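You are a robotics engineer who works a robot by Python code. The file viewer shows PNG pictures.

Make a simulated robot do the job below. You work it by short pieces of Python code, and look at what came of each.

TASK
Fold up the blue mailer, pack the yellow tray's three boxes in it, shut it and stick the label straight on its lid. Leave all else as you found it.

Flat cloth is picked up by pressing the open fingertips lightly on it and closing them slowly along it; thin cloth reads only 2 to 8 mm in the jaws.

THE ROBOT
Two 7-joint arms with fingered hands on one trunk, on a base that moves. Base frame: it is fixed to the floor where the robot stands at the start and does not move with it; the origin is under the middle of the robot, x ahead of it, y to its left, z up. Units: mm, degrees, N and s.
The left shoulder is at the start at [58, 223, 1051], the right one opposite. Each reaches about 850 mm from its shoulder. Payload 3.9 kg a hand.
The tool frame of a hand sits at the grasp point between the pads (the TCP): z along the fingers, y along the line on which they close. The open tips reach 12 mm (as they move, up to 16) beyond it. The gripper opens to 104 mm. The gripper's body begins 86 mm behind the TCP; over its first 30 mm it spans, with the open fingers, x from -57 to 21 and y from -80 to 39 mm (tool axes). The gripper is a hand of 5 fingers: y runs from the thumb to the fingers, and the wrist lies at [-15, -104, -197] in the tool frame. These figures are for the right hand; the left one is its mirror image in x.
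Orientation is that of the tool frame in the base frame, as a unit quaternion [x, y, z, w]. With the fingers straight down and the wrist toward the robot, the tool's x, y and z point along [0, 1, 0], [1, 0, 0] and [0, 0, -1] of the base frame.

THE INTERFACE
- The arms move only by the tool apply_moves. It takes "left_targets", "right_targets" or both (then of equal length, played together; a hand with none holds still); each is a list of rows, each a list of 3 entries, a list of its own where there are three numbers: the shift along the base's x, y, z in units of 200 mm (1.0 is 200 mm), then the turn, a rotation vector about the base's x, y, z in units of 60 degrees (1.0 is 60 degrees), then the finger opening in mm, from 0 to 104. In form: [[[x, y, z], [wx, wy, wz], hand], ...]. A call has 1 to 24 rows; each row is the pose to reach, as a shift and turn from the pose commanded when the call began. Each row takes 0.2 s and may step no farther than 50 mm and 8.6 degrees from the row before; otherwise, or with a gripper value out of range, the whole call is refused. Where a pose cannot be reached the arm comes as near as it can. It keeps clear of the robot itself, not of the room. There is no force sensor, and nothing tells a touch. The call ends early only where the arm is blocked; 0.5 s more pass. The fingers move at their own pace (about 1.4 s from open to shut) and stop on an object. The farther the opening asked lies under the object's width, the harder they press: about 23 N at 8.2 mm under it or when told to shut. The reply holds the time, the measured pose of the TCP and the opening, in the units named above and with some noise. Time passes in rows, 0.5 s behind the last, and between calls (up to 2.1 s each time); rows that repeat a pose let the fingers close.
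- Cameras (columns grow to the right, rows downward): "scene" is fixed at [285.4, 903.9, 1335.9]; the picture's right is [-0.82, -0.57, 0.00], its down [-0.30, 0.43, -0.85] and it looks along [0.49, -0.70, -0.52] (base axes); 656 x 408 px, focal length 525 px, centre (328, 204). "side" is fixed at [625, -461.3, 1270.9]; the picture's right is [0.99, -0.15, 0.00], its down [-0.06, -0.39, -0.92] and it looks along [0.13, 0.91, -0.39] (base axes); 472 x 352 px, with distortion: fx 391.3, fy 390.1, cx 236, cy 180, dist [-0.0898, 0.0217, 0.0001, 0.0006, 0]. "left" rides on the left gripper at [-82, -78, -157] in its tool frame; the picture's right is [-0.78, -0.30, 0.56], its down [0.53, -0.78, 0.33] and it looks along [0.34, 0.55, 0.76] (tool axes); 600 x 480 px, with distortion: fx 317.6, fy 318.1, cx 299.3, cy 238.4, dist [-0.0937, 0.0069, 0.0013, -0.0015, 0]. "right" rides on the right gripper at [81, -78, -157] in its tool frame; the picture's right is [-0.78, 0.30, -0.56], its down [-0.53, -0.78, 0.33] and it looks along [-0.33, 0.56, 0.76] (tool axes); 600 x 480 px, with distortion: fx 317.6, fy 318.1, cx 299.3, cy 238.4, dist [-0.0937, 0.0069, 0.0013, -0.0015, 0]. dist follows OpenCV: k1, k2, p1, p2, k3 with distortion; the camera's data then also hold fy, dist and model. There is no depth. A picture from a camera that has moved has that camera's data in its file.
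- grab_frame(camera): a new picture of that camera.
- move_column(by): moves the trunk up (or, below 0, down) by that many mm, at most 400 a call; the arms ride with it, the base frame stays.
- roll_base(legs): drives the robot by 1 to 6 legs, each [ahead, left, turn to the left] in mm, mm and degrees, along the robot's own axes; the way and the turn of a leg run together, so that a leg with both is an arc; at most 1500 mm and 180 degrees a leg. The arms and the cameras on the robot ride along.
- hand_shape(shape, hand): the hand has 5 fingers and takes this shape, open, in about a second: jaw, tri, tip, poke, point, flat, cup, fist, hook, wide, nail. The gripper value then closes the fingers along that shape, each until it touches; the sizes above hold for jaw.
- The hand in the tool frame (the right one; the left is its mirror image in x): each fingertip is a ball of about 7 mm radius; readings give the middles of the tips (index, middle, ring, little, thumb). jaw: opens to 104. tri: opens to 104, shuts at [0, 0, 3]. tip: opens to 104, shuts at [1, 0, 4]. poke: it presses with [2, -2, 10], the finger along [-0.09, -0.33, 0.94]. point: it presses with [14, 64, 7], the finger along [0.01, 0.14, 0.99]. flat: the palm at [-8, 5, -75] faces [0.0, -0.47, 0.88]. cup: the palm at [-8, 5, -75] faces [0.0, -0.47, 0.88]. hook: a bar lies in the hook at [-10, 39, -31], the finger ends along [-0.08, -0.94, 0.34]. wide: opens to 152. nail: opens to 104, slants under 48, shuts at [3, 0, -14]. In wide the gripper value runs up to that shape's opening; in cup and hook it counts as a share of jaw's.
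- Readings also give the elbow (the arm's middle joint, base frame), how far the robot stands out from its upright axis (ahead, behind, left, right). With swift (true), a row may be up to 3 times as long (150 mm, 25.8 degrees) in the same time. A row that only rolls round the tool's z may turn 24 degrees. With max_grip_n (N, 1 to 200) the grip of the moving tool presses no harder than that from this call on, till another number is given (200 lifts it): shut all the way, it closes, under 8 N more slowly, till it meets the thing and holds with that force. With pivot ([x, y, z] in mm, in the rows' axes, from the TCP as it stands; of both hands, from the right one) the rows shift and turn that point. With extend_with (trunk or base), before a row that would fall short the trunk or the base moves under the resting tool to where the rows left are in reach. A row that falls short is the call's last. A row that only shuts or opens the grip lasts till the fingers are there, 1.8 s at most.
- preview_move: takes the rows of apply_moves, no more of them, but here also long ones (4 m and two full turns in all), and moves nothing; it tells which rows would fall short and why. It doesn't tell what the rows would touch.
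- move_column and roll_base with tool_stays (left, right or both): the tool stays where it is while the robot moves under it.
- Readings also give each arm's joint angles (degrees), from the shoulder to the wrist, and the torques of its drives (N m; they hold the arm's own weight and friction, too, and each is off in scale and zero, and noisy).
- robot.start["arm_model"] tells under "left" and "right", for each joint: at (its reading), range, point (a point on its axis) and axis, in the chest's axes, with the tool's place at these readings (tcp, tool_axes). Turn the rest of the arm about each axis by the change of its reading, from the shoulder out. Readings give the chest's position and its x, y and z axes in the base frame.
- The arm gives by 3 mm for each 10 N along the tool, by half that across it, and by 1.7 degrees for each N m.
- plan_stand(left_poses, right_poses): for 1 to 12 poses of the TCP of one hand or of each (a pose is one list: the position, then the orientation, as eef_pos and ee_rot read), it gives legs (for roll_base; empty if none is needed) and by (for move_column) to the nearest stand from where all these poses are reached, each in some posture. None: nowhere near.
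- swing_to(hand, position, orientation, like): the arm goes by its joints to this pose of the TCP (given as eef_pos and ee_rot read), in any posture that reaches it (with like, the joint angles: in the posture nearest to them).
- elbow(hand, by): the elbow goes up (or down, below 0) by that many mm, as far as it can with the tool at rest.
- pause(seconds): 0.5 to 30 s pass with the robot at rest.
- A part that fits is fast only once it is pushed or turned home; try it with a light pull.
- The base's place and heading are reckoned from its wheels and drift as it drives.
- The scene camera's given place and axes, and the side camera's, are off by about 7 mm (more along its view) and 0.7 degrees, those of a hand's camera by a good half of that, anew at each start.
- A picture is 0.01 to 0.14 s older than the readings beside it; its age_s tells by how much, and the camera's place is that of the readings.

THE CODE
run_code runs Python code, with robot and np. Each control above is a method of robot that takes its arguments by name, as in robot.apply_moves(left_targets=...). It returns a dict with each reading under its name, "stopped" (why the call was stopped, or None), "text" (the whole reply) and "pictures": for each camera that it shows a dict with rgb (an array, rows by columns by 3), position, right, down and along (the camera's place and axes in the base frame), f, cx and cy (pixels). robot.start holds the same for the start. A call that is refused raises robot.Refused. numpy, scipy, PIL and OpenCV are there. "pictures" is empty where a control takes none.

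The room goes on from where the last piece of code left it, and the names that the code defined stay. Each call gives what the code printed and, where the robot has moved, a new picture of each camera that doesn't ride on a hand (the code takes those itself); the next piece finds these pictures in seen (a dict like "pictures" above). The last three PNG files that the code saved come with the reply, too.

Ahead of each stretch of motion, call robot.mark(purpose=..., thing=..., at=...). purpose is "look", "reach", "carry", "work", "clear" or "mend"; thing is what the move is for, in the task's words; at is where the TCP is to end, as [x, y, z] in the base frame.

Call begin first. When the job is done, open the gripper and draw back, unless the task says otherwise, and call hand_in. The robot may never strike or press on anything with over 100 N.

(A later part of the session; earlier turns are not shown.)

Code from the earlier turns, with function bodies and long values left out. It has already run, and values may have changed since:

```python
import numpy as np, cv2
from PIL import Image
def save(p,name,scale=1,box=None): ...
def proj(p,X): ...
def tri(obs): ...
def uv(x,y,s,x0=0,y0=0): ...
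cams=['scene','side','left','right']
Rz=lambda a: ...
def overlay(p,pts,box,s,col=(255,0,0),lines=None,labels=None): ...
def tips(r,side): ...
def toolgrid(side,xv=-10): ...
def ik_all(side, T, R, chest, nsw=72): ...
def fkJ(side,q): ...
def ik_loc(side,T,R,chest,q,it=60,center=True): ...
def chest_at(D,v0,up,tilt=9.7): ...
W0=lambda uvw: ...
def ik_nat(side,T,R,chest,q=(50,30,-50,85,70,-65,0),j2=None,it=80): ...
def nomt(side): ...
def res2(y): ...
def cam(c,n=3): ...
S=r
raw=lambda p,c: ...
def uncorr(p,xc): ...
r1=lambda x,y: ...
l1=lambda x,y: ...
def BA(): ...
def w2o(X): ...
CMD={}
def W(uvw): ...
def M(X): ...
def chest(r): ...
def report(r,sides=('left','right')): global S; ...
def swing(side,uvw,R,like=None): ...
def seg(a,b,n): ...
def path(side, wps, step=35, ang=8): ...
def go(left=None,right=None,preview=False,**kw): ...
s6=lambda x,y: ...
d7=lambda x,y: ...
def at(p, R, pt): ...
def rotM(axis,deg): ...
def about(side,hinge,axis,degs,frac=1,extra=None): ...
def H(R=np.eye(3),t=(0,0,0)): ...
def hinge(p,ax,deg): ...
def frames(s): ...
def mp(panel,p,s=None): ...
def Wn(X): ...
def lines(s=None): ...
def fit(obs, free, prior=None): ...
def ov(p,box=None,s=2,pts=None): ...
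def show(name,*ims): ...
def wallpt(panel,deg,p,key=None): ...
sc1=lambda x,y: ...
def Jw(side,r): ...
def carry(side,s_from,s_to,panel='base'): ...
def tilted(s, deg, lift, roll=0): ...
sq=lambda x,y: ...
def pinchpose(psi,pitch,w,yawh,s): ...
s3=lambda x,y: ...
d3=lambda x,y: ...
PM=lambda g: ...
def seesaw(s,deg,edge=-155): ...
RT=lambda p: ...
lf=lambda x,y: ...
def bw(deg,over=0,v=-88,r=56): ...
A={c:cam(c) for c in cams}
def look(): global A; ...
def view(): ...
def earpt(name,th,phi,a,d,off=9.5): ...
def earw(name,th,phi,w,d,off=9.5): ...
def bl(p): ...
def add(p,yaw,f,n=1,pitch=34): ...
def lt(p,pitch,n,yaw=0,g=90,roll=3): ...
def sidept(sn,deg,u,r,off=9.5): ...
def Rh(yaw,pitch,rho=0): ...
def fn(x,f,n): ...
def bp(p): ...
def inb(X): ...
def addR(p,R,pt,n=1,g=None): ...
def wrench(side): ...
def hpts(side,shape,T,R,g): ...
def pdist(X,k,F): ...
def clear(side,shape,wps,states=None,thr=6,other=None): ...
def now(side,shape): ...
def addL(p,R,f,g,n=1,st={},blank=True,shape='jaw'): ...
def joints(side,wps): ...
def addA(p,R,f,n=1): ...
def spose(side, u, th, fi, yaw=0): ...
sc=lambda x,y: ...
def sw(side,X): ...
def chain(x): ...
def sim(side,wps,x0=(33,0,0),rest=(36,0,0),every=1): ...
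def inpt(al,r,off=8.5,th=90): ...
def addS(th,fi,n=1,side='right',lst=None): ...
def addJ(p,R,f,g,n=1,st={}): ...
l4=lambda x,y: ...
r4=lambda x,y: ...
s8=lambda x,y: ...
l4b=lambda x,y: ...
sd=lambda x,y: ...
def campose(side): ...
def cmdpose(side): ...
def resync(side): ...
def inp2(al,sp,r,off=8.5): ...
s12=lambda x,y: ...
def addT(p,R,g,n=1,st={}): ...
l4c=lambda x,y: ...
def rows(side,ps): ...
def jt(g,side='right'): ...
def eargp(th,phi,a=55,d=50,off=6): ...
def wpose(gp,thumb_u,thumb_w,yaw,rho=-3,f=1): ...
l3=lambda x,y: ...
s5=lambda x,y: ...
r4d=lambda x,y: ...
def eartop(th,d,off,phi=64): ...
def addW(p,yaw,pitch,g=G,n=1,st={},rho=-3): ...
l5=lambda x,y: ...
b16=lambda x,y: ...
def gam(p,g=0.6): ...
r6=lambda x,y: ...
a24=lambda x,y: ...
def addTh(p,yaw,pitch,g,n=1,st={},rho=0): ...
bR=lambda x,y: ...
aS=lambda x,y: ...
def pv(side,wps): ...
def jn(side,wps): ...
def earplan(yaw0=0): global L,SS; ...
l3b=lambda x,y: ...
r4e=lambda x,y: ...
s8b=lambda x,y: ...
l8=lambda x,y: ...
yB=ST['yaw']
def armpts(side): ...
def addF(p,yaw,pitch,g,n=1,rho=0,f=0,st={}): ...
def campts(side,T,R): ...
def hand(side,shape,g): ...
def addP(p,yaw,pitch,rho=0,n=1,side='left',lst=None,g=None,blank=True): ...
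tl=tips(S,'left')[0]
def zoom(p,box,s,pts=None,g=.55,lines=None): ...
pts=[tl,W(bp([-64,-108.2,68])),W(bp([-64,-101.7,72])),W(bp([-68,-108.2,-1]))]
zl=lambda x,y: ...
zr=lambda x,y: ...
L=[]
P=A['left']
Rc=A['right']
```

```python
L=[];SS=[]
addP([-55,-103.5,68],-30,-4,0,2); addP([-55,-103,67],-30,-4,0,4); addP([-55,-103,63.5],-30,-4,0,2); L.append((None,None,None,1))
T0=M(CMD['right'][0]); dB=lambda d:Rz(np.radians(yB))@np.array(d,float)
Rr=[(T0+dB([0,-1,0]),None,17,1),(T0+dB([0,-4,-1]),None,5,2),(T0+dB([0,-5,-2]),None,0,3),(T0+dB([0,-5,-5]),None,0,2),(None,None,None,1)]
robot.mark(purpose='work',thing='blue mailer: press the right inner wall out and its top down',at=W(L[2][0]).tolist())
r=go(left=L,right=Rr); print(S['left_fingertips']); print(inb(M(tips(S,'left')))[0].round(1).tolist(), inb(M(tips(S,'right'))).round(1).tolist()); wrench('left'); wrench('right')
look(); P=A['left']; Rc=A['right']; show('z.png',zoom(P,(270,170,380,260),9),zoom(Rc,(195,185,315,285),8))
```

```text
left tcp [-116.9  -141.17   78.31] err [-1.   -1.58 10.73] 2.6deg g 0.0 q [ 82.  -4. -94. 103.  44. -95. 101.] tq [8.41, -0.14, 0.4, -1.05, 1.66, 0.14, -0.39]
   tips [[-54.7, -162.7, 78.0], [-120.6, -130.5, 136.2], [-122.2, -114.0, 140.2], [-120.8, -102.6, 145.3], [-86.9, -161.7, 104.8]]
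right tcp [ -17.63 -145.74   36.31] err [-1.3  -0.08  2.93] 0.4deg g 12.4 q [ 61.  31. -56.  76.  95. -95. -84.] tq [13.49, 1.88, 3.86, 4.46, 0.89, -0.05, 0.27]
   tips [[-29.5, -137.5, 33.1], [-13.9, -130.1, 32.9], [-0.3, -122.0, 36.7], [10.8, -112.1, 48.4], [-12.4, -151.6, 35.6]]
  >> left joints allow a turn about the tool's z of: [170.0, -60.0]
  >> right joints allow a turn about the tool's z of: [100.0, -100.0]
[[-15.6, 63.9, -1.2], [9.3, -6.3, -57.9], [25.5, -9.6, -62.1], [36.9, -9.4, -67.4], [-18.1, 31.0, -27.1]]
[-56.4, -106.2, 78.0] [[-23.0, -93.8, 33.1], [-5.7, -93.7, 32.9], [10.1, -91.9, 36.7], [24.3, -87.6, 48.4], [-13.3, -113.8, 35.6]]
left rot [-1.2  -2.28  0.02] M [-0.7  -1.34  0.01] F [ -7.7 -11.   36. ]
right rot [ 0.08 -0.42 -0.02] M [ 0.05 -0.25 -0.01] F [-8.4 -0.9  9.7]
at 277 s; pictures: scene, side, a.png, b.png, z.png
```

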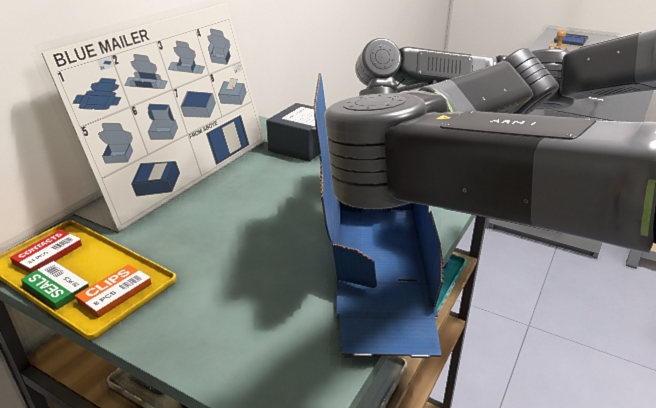

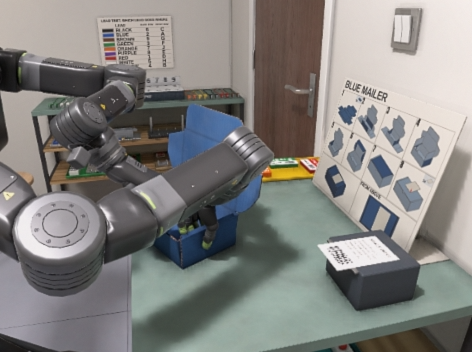

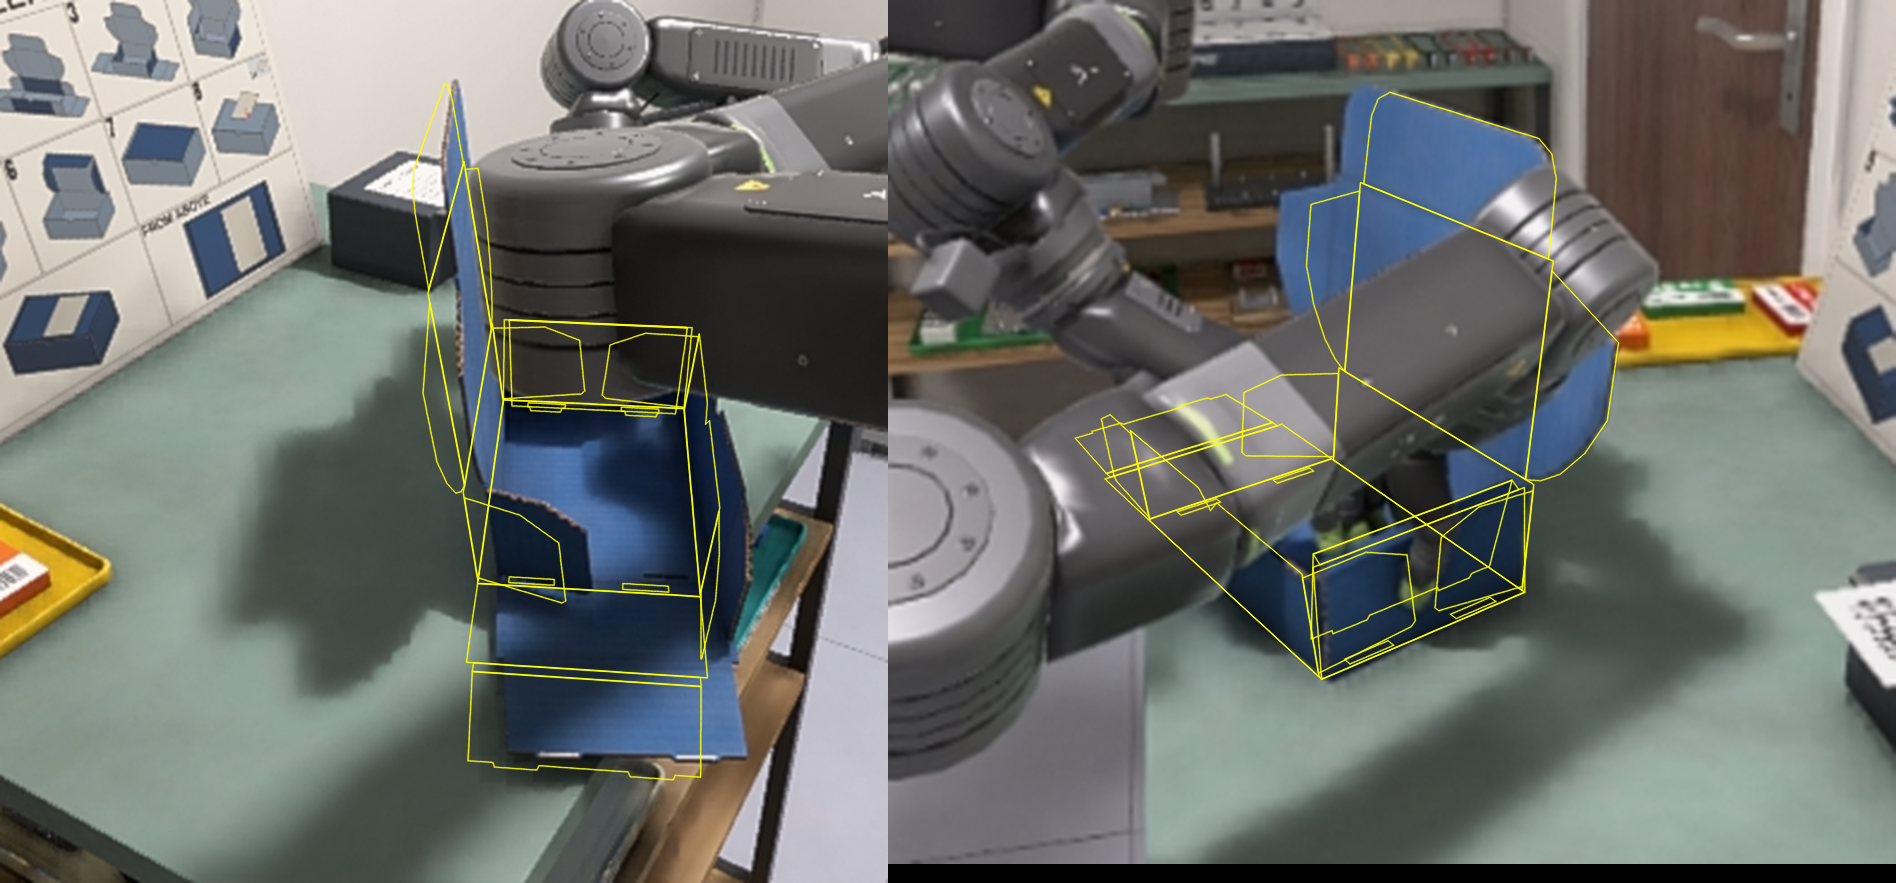

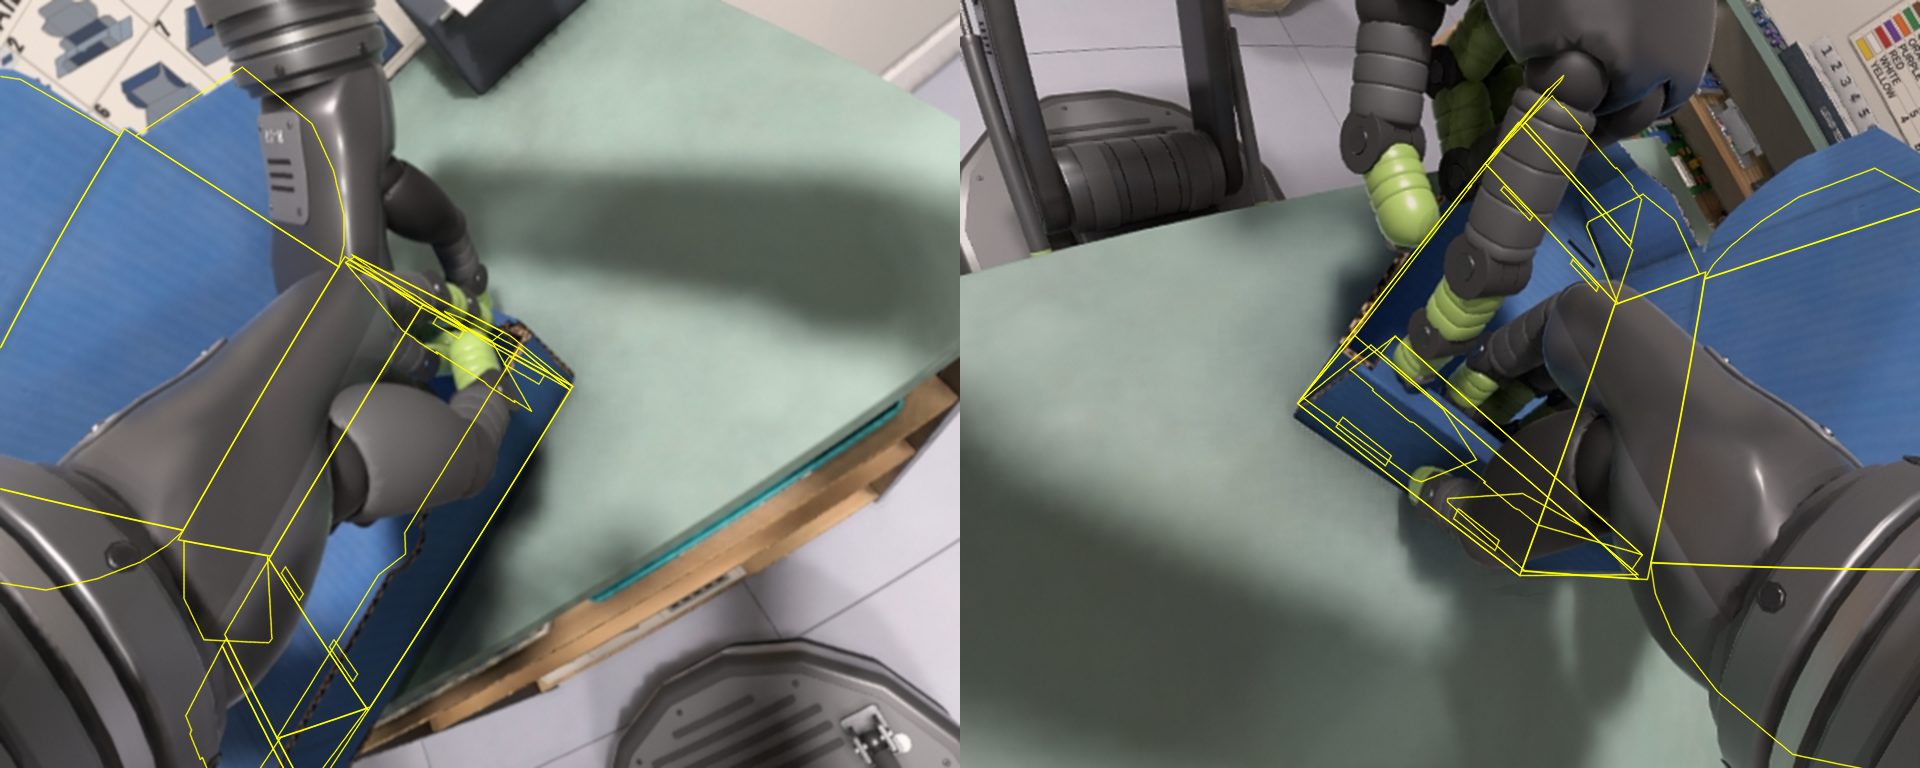

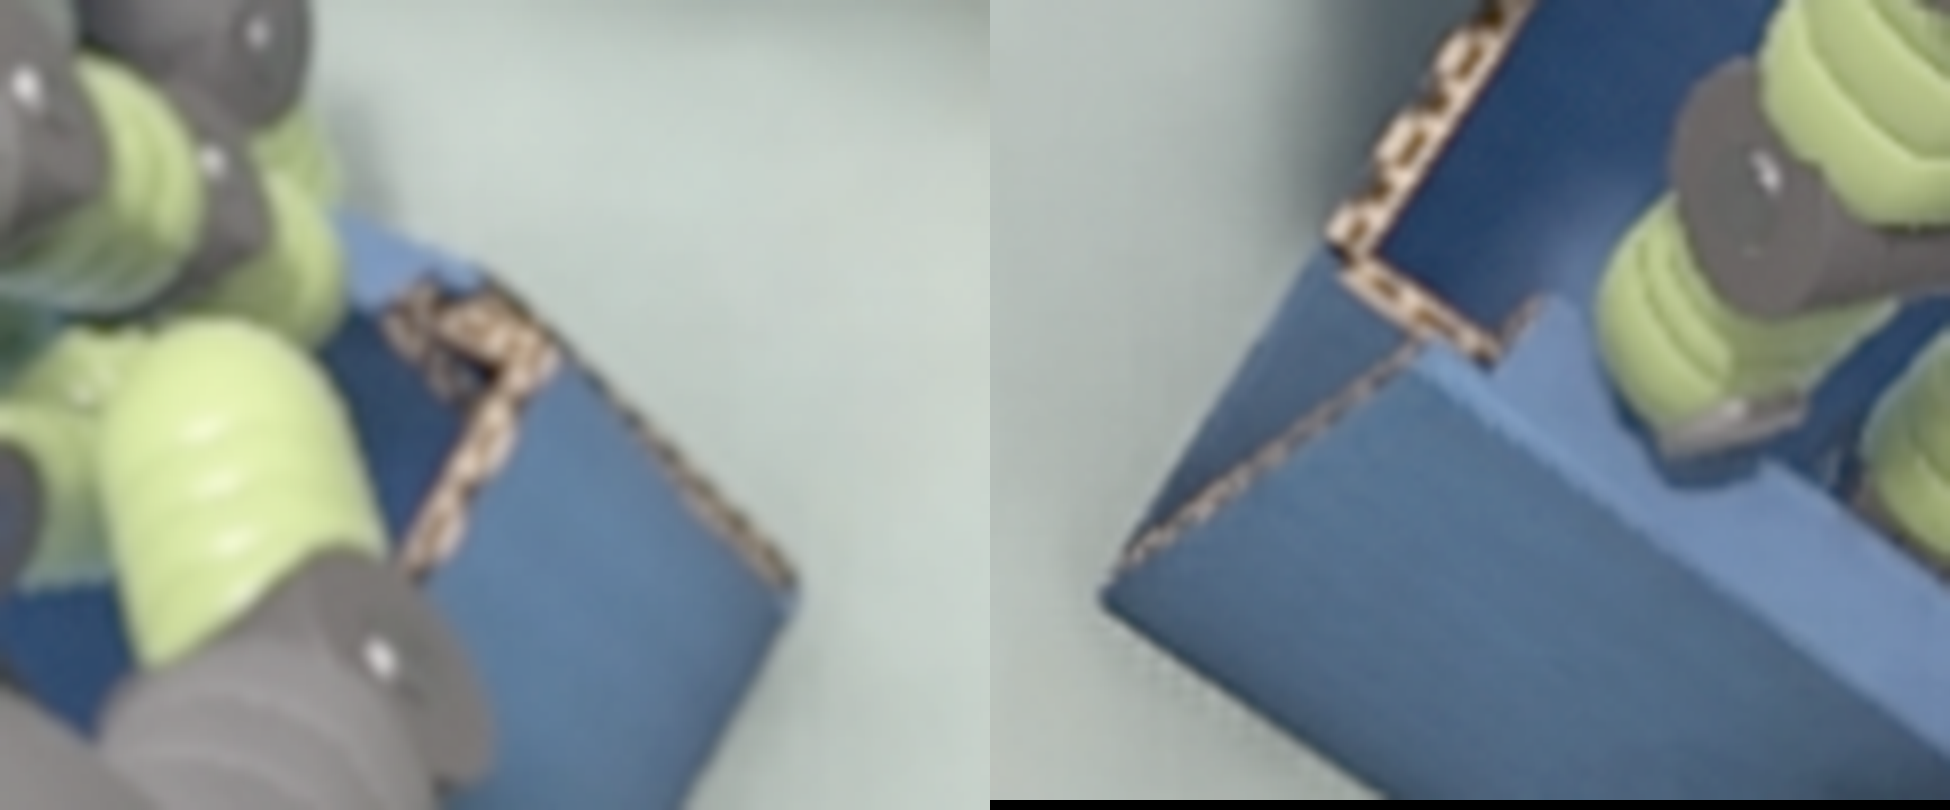

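```python
for nm,a,b in(('spine inner corner',(378,312),(1545,295)),('spine outer corner',(425,272),(1490,372)),('outer wall top corner',(485,268),(1425,345)),('bottom corner',(798,590),(1100,600)),('front top corner',(560,352),(1325,237))):
    X,e=tri([(P,zl(*a)),(Rc,zr(*b))]); print(nm,inb(M(X)).round(1),e)
Sc=A['scene']; Sd=A['side']
show('z.png',zoom(Sc,(310,180,460,370),5,g=.45),zoom(Sd,(150,200,260,280),9,g=.5))
```

```text
spine inner corner [[ -63.1 -107.9   71.3]] [0.5, 0.5]
spine outer corner [[ -62.6 -112.8   68.3]] [0.6, 0.6]
outer wall top corner [[ -67.2 -114.8   68.6]] [0.1, 0.1]
bottom corner [[ -65.7 -111.9   -0.4]] [0.3, 0.3]
front top corner [[ -75.6 -112.    66. ]] [0.1, 0.1]
at 277 s; pictures: z.png
```

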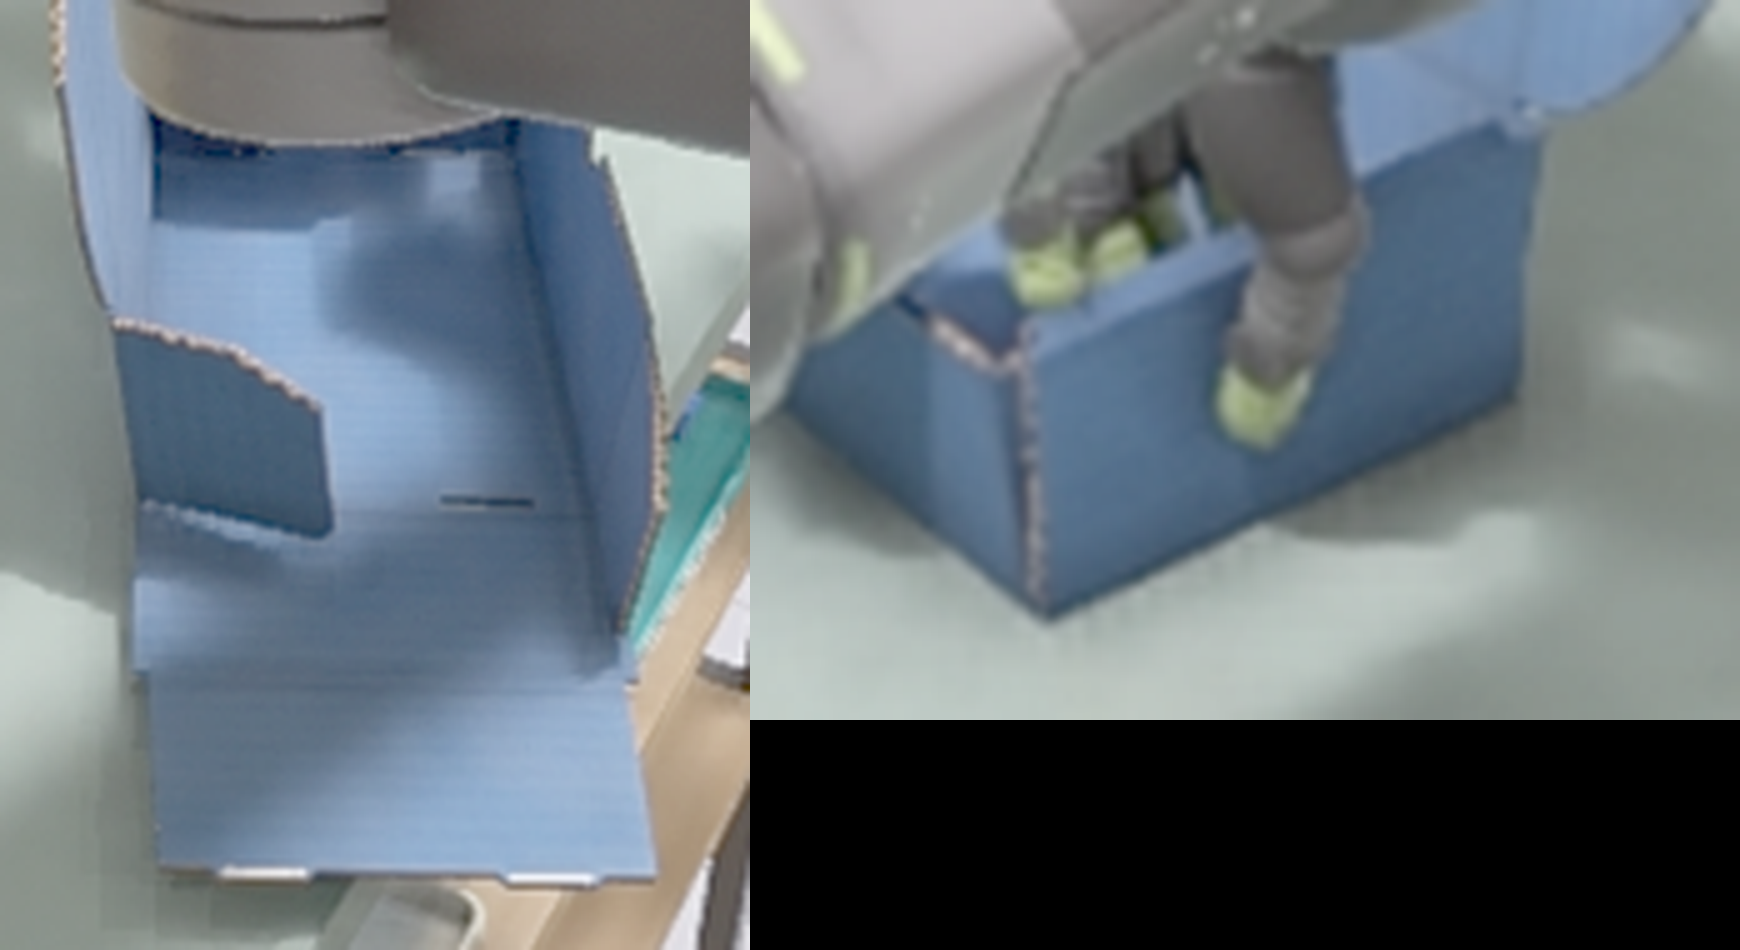

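```python
Sc=cam('scene',12)
im=Sc['rgb'][196:222,335:420].astype(float); im=np.clip((im/110.)**.7*255,0,255).astype(np.uint8)
save(im,'z.png',20)
P=cam('left',6); im=P['rgb'][190:260,250:350].astype(float); save(np.clip((im/160.)**.6*255,0,255).astype(np.uint8),'l.png',12)
```

```text
at 277 s; pictures: z.png, l.png
```

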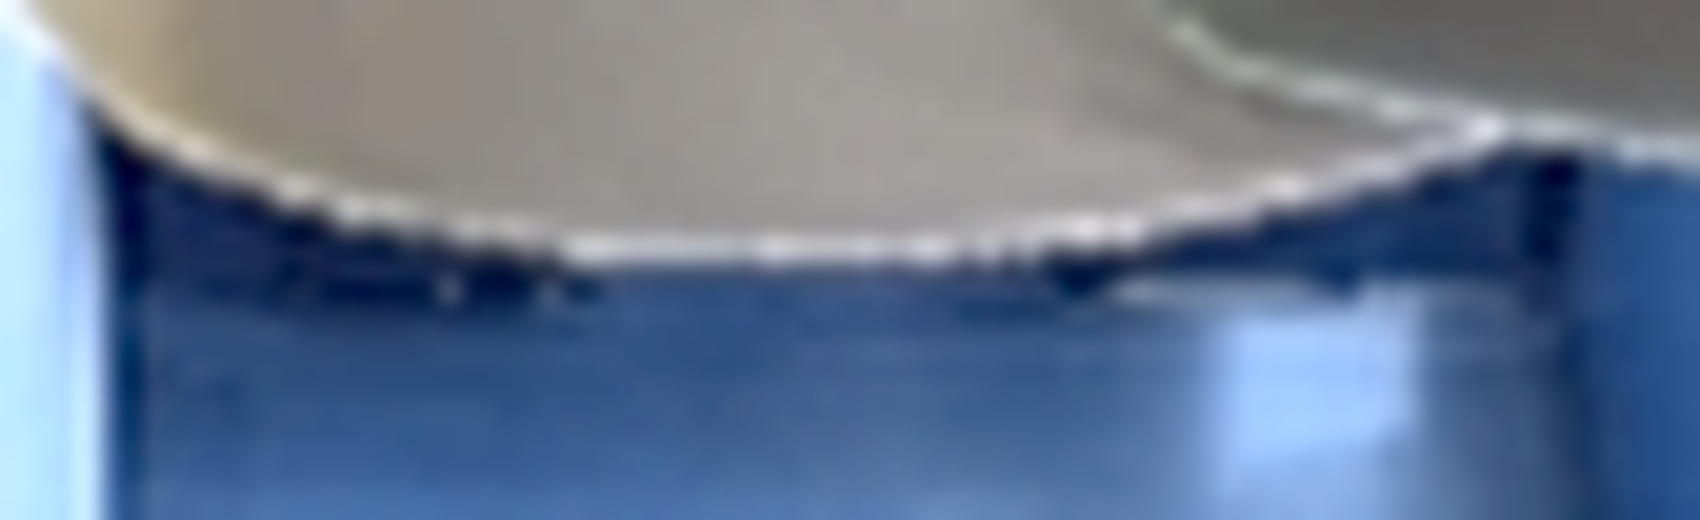

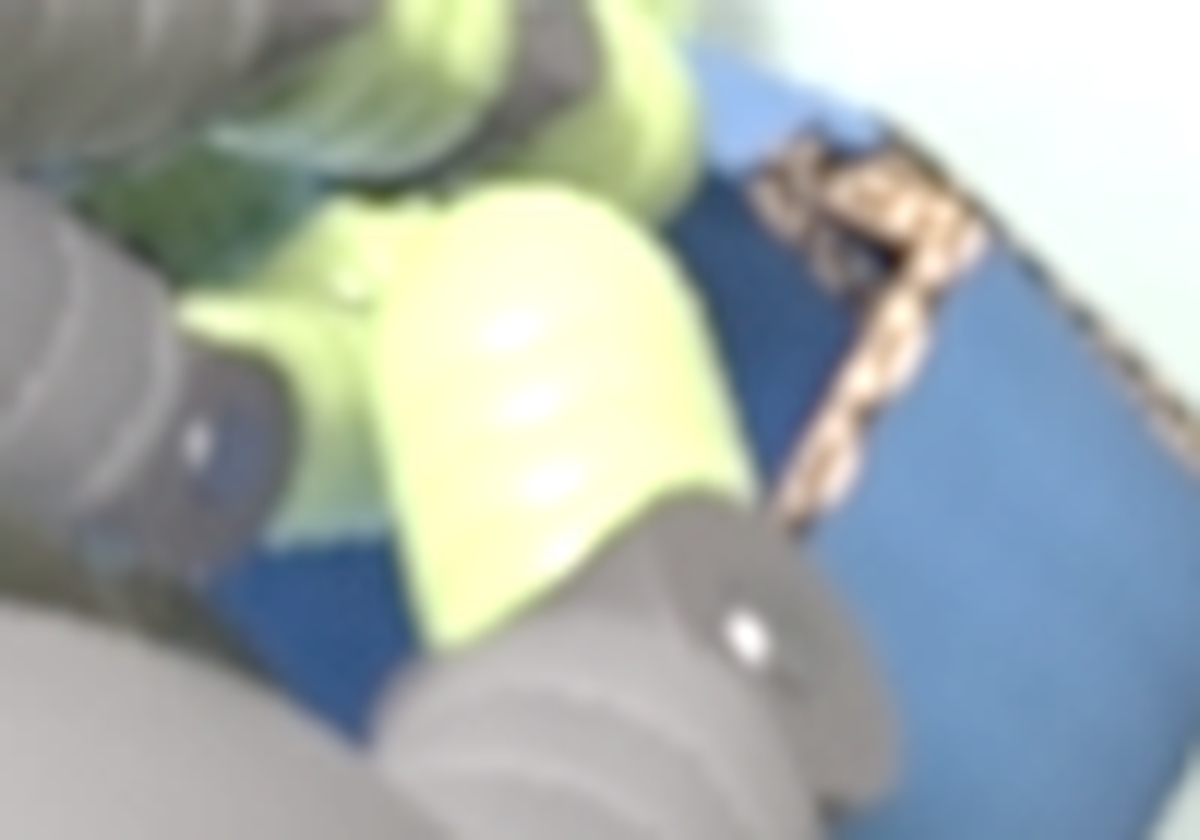

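```python
L=[];SS=[]
addP([-54,-99.5,59.5],-30,-4,0,3); L.append((None,None,None,1))
robot.mark(purpose='work',thing='blue mailer: press the right wall top home',at=W(L[0][0]).tolist())
r=go(left=L); print(S['left_fingertips']); print(inb(M(tips(S,'left')))[0].round(1).tolist(), inb(M(tips(S,'right'))).round(1).tolist()); wrench('left'); wrench('right')
A={c:cam(c) for c in cams}; P=A['left']; Rc=A['right']; show('z.png',zoom(P,(270,170,380,260),9),zoom(Rc,(195,185,315,285),8))
Sc=cam('scene',12); im=Sc['rgb'][196:222,335:420].astype(float); im=np.clip((im/110.)**.7*255,0,255).astype(np.uint8); save(im,'s.png',20)
```

```text
left tcp [-117.63 -138.     75.61] err [-1.18 -2.   12.03] 3.7deg g 0.0 q [ 82.  -4. -95. 104.  43. -95. 102.] tq [6.27, 2.06, -1.66, -1.76, 2.62, -0.15, -0.47]
   tips [[-55.8, -157.6, 76.5], [-122.3, -126.8, 133.3], [-124.0, -110.3, 137.2], [-122.6, -98.8, 142.2], [-88.2, -158.4, 102.8]]
right tcp [ -17.88 -145.22   35.91] err [-1.55  0.44  2.53] 0.5deg g 12.7 q [ 61.  31. -56.  76.  95. -95. -84.] tq [14.37, 2.53, 4.59, 4.01, 0.73, -0.3, 0.28]
   tips [[-29.8, -137.0, 32.7], [-14.2, -129.6, 32.5], [-0.6, -121.4, 36.4], [10.5, -111.6, 48.1], [-13.7, -152.2, 35.2]]
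  >> left joints allow a turn about the tool's z of: [170.0, -70.0]
[[-13.6, 63.4, -1.2], [9.3, -6.3, -57.9], [25.5, -9.6, -62.1], [36.9, -9.4, -67.4], [-18.1, 31.0, -27.1]]
[-55.3, -101.2, 76.5] [[-23.1, -93.3, 32.7], [-5.7, -93.1, 32.5], [10.0, -91.3, 36.4], [24.2, -87.0, 48.1], [-14.8, -113.8, 35.2]]
left rot [-1.7  -3.29 -0.13] M [-1.   -1.94 -0.08] F [ -8.4 -14.3  40.3]
right rot [ 0.19 -0.4   0.12] M [ 0.11 -0.23  0.07] F [-10.1   2.7   8.2]
at 278 s; pictures: scene, side, z.png, s.png
```

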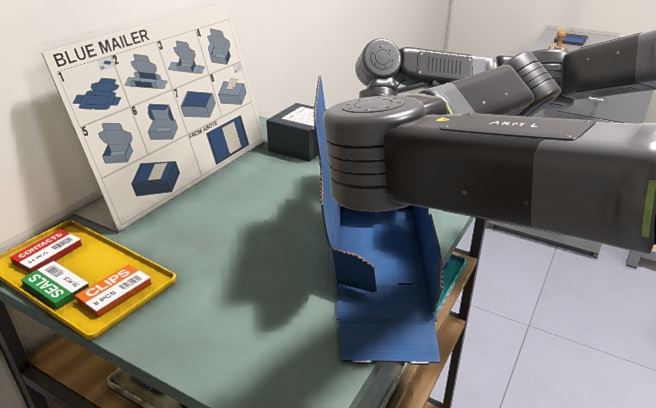

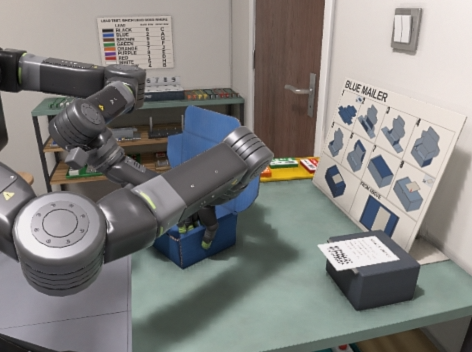

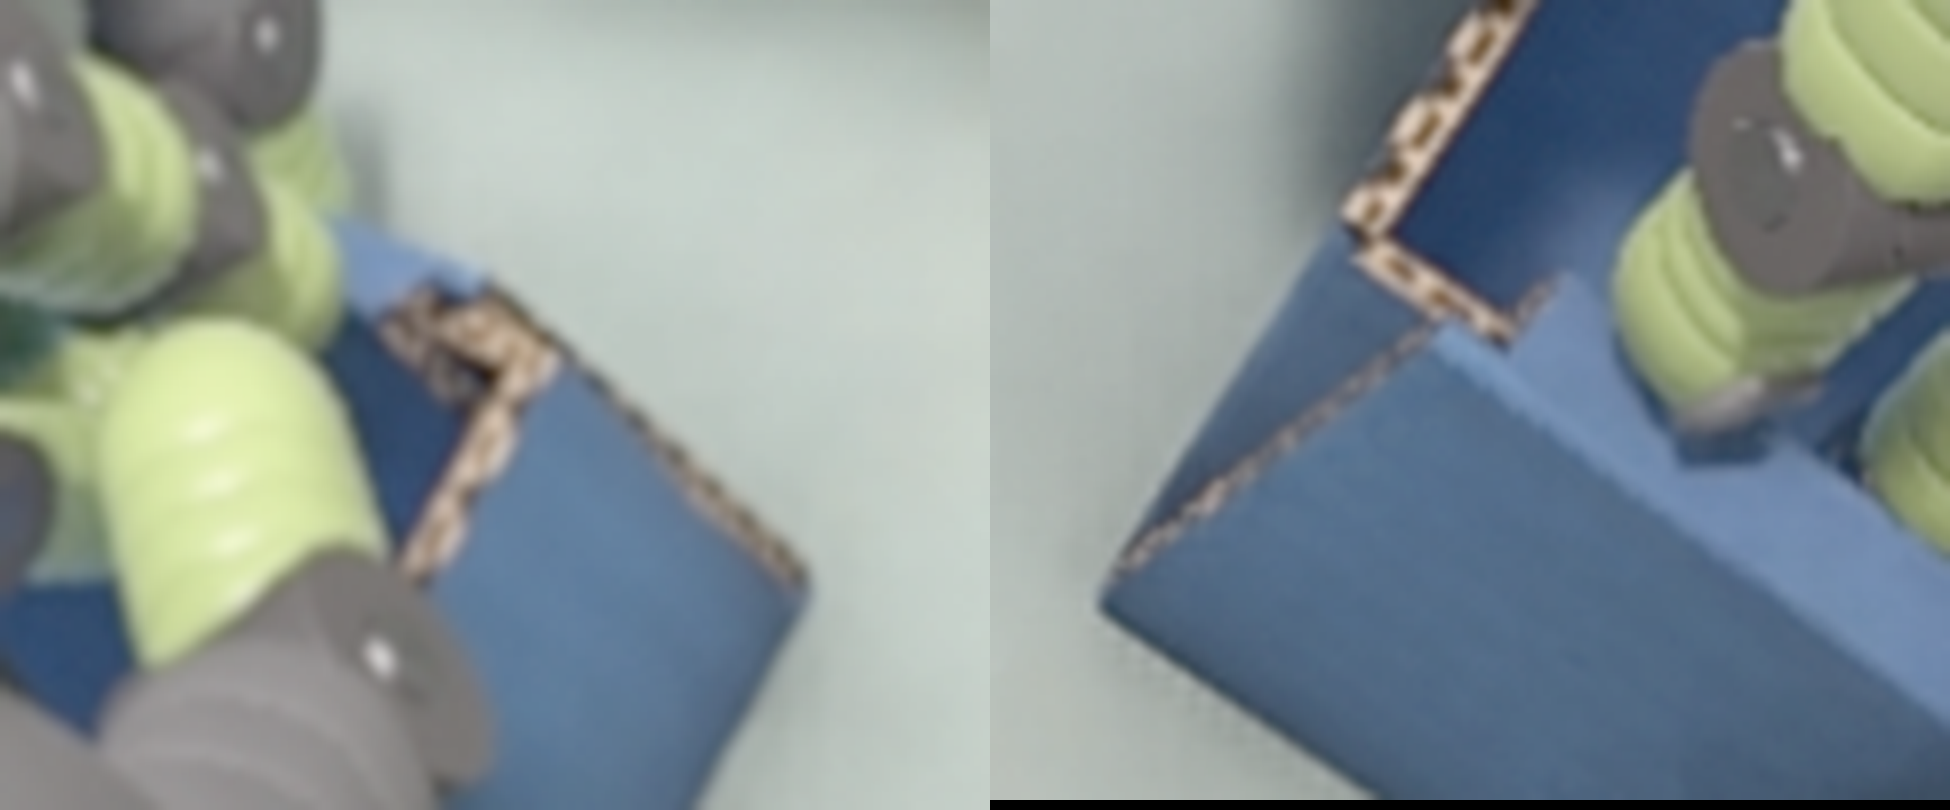

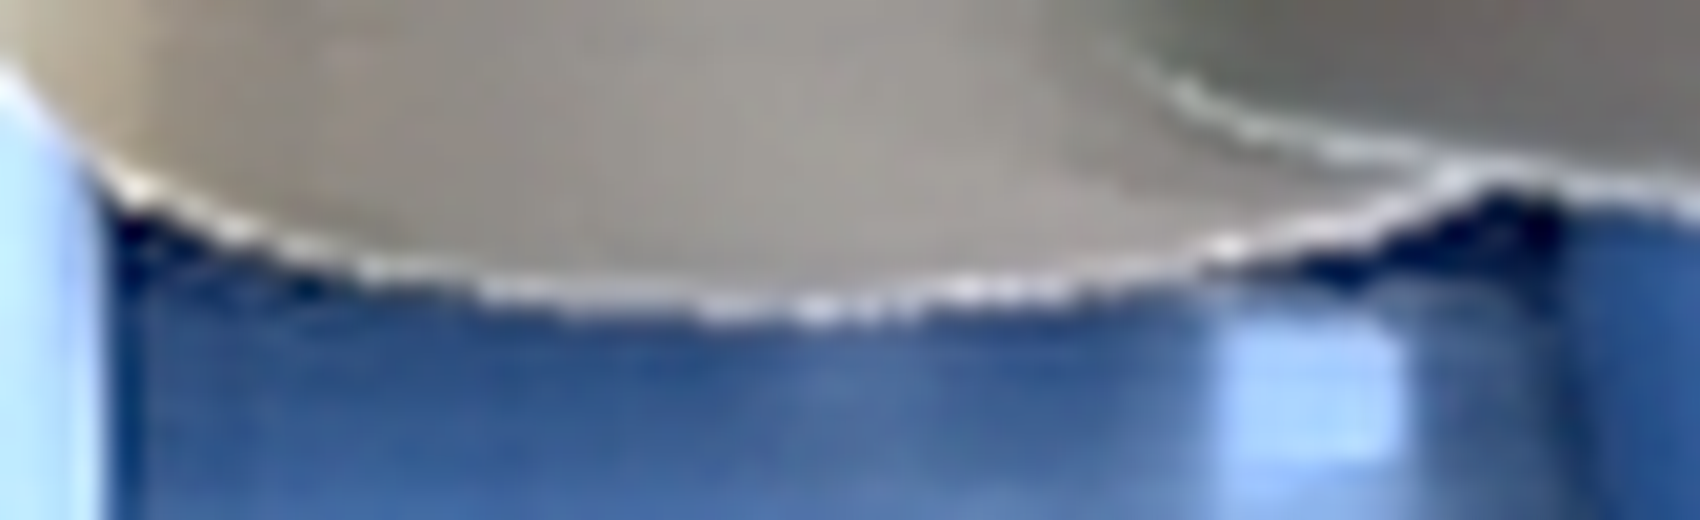

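```python
L=[(None,None,None,2)];SS=[]
addP([-55,-102,80],-30,-4,0,2); addP([-56,-90,108],-29,-4,0,2)
T0=M(CMD['right'][0])
Rr=[(T0+dB([0,2,3]),None,18,2),(T0+dB([0,6,4]),None,30,2),(None,None,None,2)]
robot.mark(purpose='clear',thing='blue mailer: let go of the right side wall',at=W(L[-1][0]).tolist())
r=go(left=L,right=Rr); print(inb(M(tips(S,'right'))).round(1).tolist())
look(); Sc=cam('scene',8); show('z.png',zoom(Sc,(320,170,450,250),8,g=.45),zoom(A['left'],(260,170,380,260),7))
```

```text
left tcp [-122.9  -128.02  112.71] err [-0.34  1.25  0.63] 0.4deg g 96.1 q [  84.   -3.  -89.  105.   50. -100.  100.] tq [16.03, -1.91, 7.0, 0.05, -0.46, 0.0, -0.18]
   tips [[-60.9, -146.8, 108.3], [-124.1, -118.4, 170.9], [-125.9, -102.0, 175.3], [-124.4, -90.6, 180.5], [-91.4, -148.4, 137.5]]
right tcp [ -19.84 -139.93   38.31] err [-1.01  0.27  0.93] 0.3deg g 36.0 q [ 61.  31. -56.  77.  95. -95. -82.] tq [15.99, 4.52, 5.67, 4.23, 0.53, 0.12, 0.1]
   tips [[-38.4, -123.1, 33.6], [-23.7, -111.7, 33.1], [-8.3, -106.9, 37.7], [2.7, -97.2, 50.0], [-7.0, -159.5, 36.2]]
  >> left joints allow a turn about the tool's z of: [200.0, -70.0]
  >> right joints allow a turn about the tool's z of: [90.0, -110.0]
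[[-25.1, -77.0, 33.6], [-6.9, -72.8, 33.1], [9.1, -74.9, 37.7], [23.1, -70.7, 50.0], [-11.7, -123.2, 36.2]]
at 280 s; pictures: scene, side, a.png, b.png, z.png
```

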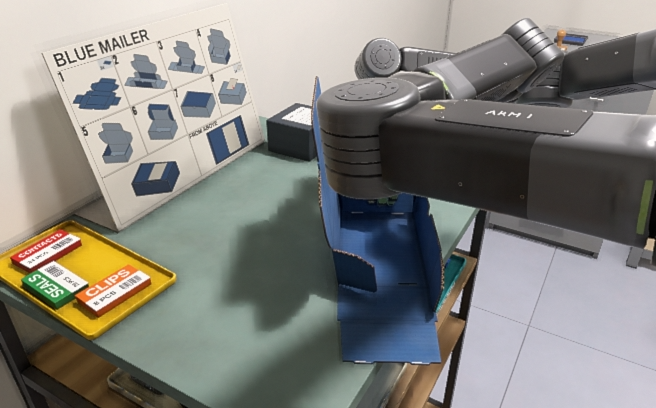

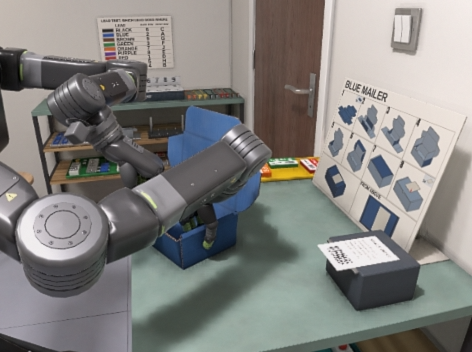

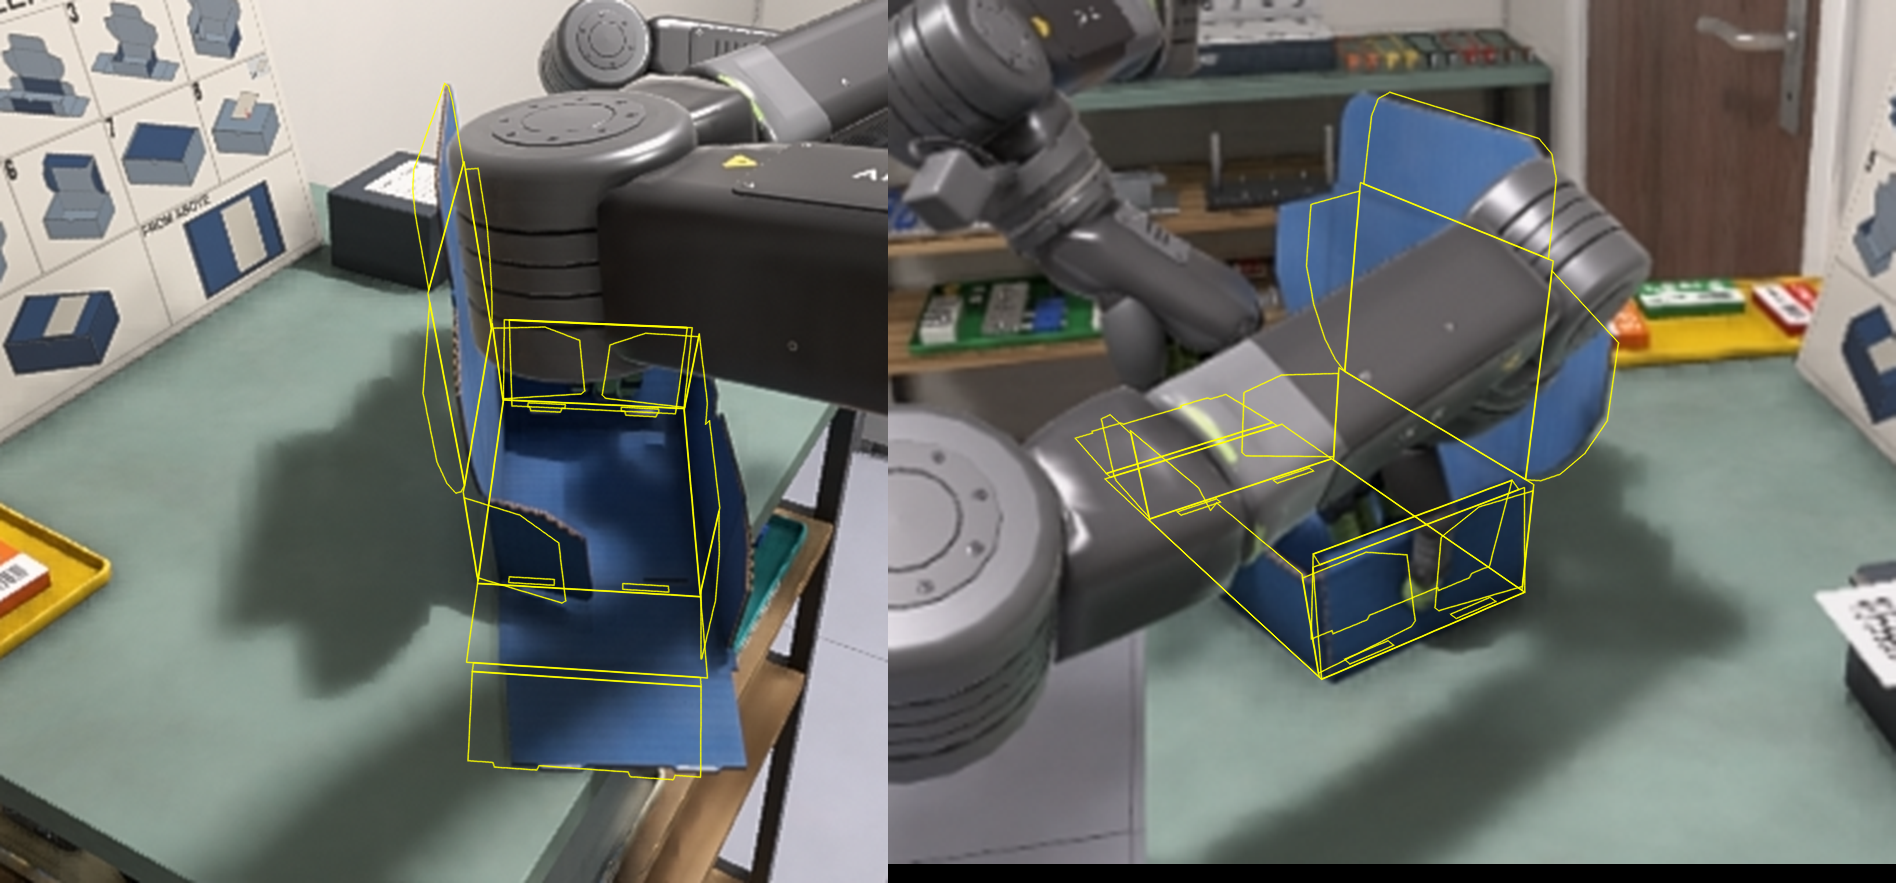

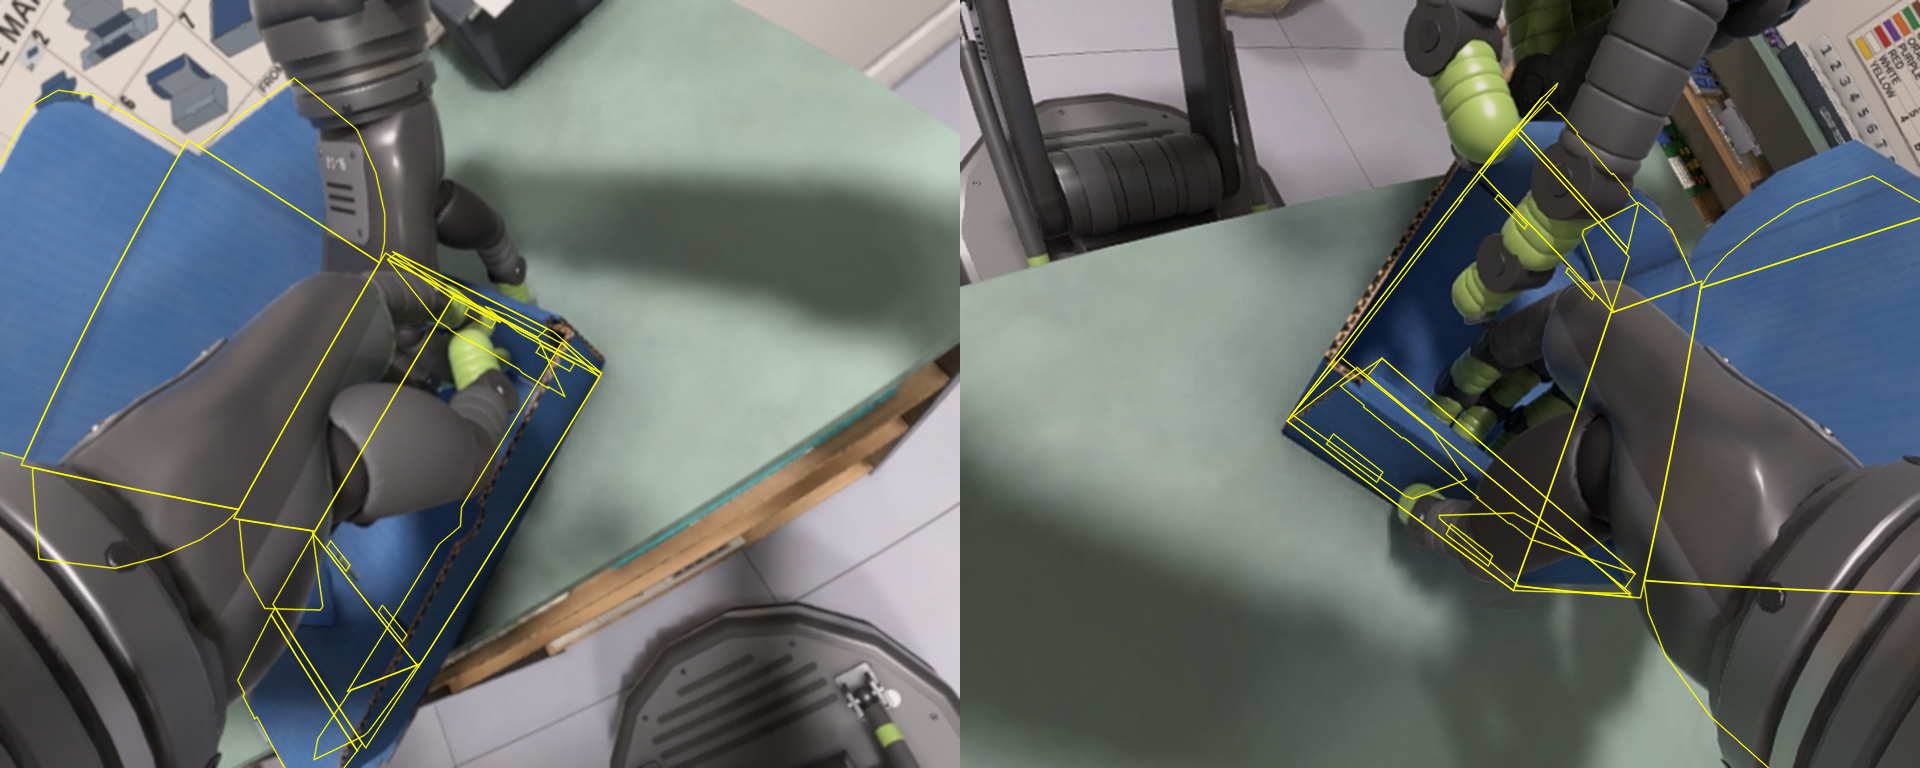

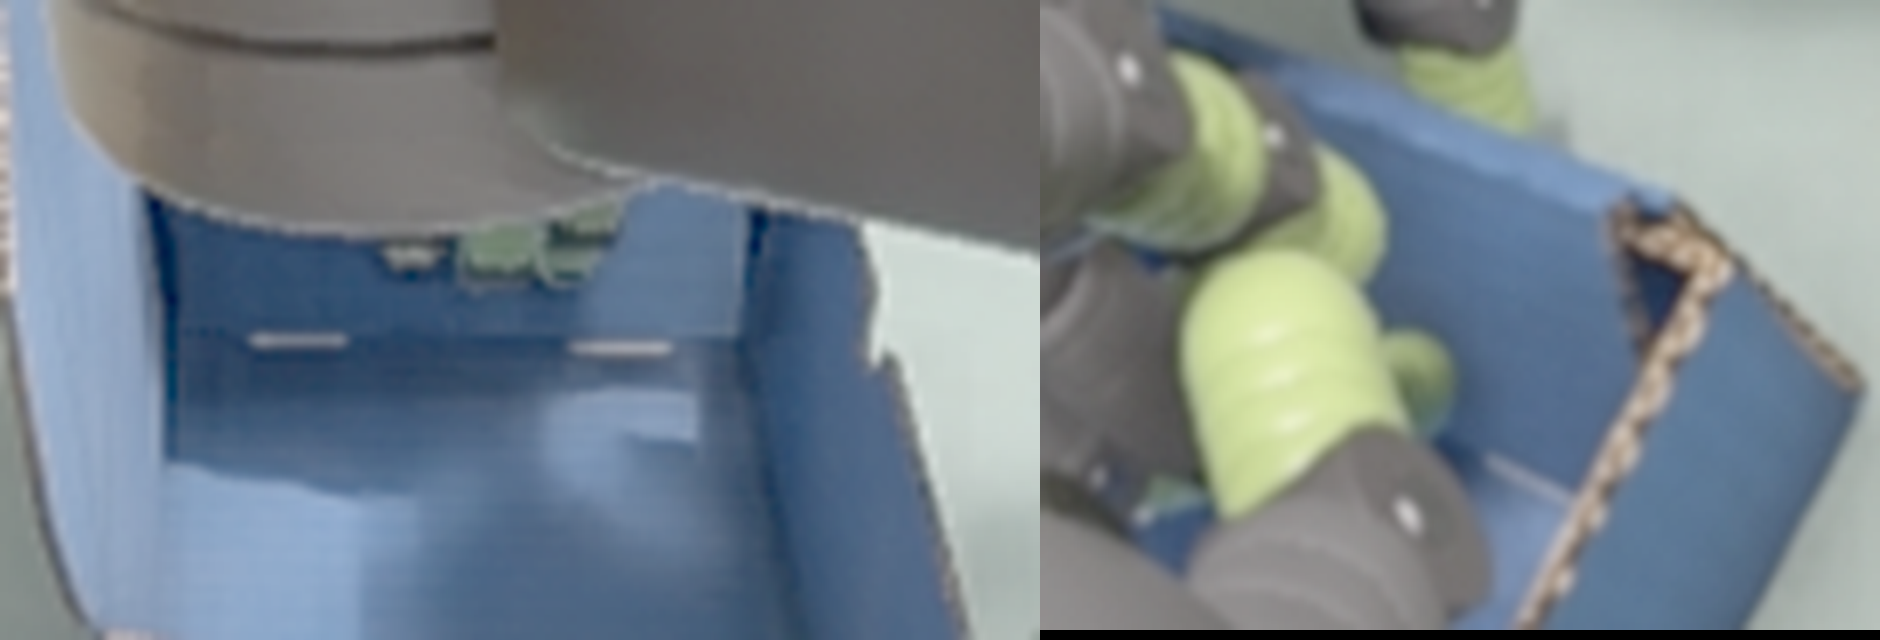

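```python
print(r['text'][-600:])
P40,R40=P,Rc
def axes_at(p,X,yaw):
    out=[]
    for d in np.eye(3):
        out.append(proj(p,W(X+Rz(np.radians(yaw))@d))[0]-proj(p,W(X))[0])
    return np.array(out)
X0=bp([-63,-108,69])
for p in(P40,R40): print(axes_at(p,X0,28).round(2).tolist(),proj(p,W(X0)).round(1))
def big(p,box,s,g=.6):
    im=Image.fromarray(gam(p,g)).crop(box); return np.array(im.resize((im.width*s,im.height*s),Image.BICUBIC))
show('z.png',big(P40,(302,190,338,222),26),big(R40,(245,210,281,242),26))
```

```text
-0.1], [-41.8, 23.8, -12.4], [-0.5, -23.3, 3.0]]
right_joint angles: [60.9, 31.0, -55.9, 77.4, 94.7, -94.7, -81.9]
right_joint torques: [15.99, 4.52, 5.67, 4.23, 0.53, 0.12, 0.1]
right_elbow: [490.6, -66.5, 1025.6]
left joints allow a turn about the tool's z of: [200.0, -70.0]
right joints allow a turn about the tool's z of: [90.0, -110.0]
trunk travel left (down, up): [-286.0, 106.0]
robot x, y, heading: [184.6, 283.7, 4.7]
stands out: [590.0, 375.0, 279.0, 459.0]
chest position: [166.8, 281.9, 1170.0]
chest axes: [[0.9955, 0.0838, -0.044], [-0.0839, 0.9965, 0.0012], [0.0439, 0.0025, 0.999]]
[[-1.03, -0.42], [-0.7, 1.24], [-0.71, -0.6]] [[316.9 204.9]]
[[1.6, 1.23], [0.89, -1.49], [0.93, -0.66]] [[261.6 226.5]]
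at 280 s; pictures: z.png
```

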